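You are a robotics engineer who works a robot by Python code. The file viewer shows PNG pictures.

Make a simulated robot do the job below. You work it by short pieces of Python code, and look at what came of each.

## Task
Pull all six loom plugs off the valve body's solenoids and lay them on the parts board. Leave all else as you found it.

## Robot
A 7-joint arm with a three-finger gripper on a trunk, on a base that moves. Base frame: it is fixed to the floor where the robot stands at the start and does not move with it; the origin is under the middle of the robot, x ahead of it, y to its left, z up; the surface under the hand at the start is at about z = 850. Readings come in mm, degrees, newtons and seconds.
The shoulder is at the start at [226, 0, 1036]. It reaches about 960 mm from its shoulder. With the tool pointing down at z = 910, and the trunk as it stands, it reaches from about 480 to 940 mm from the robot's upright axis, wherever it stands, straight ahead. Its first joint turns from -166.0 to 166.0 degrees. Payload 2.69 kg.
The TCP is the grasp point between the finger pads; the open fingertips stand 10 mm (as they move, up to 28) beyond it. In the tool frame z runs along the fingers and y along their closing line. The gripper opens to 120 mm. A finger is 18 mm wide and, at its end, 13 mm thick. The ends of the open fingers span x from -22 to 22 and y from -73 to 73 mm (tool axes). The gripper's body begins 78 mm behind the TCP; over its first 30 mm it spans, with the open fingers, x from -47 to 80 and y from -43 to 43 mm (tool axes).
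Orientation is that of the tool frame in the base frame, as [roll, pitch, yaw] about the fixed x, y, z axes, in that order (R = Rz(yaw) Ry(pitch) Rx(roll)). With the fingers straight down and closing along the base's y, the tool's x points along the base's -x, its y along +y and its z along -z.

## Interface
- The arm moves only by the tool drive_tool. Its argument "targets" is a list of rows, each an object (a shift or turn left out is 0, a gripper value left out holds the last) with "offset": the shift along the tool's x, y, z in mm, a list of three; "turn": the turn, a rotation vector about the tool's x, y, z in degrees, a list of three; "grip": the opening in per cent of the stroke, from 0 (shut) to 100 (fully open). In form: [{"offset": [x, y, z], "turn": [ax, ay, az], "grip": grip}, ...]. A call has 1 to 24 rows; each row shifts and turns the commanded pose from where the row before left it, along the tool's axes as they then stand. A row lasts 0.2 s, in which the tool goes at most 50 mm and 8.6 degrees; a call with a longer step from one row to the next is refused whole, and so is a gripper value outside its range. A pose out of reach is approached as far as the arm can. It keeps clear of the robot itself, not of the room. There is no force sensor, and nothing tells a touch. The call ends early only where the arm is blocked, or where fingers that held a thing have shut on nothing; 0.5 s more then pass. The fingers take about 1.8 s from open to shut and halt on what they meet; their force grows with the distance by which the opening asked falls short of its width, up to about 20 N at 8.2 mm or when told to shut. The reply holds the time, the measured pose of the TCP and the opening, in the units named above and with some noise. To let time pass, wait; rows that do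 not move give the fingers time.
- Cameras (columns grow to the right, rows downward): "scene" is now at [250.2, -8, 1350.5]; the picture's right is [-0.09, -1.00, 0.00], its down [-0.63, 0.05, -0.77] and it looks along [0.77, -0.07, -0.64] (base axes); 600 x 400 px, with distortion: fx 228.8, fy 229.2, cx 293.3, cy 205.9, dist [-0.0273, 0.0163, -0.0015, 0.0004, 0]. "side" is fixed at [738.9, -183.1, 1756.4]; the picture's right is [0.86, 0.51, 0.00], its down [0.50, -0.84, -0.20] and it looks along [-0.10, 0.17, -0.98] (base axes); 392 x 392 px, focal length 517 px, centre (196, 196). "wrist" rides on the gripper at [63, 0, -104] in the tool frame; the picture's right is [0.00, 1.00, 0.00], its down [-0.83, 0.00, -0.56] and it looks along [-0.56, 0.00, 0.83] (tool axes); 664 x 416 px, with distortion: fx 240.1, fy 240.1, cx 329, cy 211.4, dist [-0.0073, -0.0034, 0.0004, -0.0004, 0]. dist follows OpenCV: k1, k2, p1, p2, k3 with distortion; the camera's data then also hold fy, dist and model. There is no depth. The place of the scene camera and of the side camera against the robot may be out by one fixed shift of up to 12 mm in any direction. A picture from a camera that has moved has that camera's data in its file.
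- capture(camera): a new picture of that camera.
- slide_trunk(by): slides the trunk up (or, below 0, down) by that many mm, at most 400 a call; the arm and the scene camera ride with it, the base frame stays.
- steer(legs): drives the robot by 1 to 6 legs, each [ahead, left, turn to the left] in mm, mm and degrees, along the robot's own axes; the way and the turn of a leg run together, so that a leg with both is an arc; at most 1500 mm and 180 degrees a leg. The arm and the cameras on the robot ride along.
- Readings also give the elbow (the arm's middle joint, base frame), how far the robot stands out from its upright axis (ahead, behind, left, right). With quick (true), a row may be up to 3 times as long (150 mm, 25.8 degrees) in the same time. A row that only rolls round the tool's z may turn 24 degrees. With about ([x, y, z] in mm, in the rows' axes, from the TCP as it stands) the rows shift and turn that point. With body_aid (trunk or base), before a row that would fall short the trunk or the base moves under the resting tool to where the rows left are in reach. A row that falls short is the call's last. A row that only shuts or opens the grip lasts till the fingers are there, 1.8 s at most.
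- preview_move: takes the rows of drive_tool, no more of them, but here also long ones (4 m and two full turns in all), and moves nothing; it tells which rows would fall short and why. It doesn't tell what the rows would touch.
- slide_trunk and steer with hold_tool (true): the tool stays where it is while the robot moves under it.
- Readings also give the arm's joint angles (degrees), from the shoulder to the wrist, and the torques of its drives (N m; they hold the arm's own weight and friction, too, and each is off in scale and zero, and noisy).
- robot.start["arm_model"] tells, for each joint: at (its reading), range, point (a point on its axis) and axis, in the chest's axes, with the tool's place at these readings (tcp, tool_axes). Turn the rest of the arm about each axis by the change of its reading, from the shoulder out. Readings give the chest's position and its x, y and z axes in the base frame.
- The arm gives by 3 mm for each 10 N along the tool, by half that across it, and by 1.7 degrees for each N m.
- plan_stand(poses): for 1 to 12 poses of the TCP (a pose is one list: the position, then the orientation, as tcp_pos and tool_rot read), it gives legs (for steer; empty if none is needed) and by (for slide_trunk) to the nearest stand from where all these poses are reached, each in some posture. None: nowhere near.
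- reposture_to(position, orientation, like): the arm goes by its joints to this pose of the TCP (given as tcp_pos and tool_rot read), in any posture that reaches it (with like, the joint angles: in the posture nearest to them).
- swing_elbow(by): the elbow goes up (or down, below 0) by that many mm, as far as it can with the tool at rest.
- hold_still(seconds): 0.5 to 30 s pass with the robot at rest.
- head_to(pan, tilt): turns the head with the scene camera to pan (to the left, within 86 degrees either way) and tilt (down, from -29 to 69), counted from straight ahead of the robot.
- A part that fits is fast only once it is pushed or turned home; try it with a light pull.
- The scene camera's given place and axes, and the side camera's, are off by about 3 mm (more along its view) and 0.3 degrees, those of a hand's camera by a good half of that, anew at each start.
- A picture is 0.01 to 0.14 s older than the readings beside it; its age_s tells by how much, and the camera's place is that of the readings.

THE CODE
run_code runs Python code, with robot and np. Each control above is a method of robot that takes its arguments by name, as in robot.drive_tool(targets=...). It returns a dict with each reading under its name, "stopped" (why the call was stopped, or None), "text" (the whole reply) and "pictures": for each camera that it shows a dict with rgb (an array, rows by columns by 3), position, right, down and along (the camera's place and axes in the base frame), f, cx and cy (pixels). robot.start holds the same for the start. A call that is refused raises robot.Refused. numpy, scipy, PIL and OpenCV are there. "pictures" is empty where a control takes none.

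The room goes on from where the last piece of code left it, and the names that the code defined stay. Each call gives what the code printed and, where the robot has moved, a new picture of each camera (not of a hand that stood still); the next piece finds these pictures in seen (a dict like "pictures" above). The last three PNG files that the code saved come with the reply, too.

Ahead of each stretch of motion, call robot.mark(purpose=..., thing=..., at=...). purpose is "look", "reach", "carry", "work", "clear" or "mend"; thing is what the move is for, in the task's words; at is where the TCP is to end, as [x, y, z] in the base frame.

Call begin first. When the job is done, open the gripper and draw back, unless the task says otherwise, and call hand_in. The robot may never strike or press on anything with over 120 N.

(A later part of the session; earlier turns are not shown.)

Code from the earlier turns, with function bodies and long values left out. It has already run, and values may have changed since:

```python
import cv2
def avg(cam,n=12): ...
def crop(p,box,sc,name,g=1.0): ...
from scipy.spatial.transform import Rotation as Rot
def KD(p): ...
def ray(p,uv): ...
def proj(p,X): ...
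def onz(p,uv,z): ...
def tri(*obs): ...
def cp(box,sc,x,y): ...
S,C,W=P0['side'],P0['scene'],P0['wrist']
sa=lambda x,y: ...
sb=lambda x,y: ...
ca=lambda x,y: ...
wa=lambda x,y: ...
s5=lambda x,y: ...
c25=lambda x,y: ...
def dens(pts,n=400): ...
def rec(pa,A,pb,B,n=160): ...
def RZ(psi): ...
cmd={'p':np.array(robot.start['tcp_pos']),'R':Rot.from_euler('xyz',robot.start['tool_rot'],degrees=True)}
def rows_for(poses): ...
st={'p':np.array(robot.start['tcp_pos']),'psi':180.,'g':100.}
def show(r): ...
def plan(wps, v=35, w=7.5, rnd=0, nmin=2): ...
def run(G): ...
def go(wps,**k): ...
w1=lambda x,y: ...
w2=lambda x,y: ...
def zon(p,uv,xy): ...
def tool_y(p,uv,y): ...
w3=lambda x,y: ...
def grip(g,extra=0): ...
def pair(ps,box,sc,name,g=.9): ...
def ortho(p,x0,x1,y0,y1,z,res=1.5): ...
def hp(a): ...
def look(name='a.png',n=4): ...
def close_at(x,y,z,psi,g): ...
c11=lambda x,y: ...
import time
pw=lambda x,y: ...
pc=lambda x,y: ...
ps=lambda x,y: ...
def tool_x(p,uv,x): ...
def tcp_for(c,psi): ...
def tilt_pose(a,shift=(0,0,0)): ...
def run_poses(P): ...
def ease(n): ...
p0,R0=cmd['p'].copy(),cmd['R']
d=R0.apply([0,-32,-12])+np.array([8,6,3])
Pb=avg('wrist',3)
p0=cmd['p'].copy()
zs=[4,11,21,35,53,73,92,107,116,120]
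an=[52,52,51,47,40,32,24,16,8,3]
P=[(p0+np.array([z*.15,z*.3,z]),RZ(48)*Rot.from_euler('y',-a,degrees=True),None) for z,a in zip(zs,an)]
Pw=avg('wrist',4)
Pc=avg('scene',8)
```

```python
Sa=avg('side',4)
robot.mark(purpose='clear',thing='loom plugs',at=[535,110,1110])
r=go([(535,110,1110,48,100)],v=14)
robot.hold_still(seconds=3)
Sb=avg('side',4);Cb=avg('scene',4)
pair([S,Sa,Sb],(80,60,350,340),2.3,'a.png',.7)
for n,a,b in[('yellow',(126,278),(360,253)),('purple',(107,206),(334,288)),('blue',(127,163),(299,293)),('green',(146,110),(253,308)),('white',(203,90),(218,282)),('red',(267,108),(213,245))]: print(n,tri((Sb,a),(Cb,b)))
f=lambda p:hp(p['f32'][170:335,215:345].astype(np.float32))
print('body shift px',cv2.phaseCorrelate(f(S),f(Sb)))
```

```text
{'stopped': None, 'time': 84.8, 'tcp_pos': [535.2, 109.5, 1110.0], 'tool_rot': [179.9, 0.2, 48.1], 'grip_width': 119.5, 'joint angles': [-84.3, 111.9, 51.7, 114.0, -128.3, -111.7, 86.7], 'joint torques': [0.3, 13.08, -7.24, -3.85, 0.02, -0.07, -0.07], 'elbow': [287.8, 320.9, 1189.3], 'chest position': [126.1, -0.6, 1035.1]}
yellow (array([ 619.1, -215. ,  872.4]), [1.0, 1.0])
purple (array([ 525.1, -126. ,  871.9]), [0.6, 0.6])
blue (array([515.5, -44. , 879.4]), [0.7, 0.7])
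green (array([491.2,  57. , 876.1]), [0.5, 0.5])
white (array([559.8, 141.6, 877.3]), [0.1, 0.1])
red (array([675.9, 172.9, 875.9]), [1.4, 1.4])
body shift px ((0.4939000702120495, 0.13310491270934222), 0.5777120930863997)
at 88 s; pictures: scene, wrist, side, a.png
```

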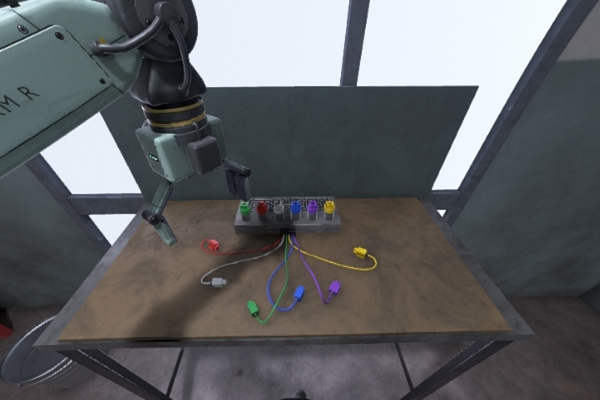

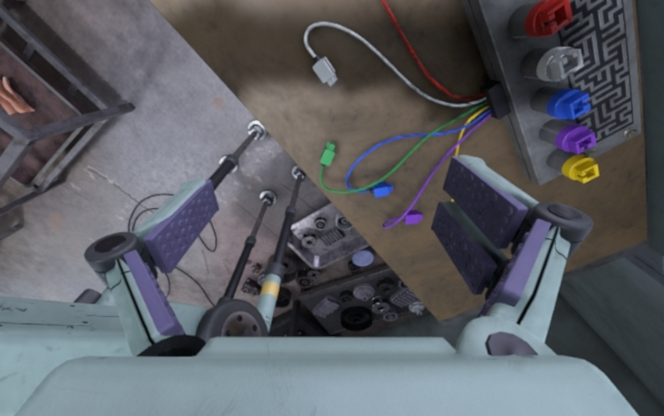

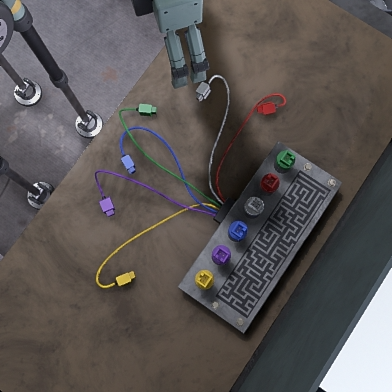

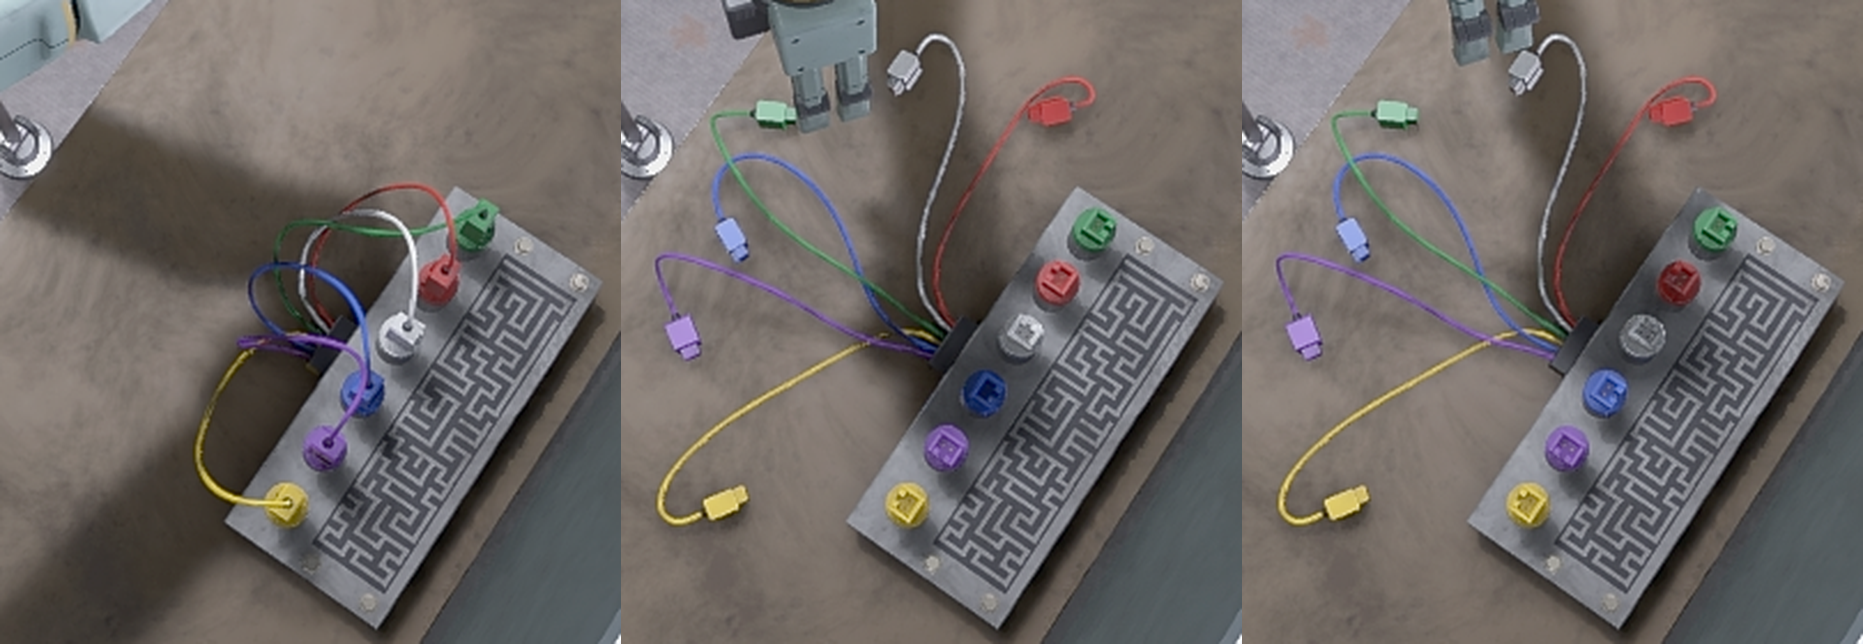

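Request:
hand_in()

```text
Handed in.
```

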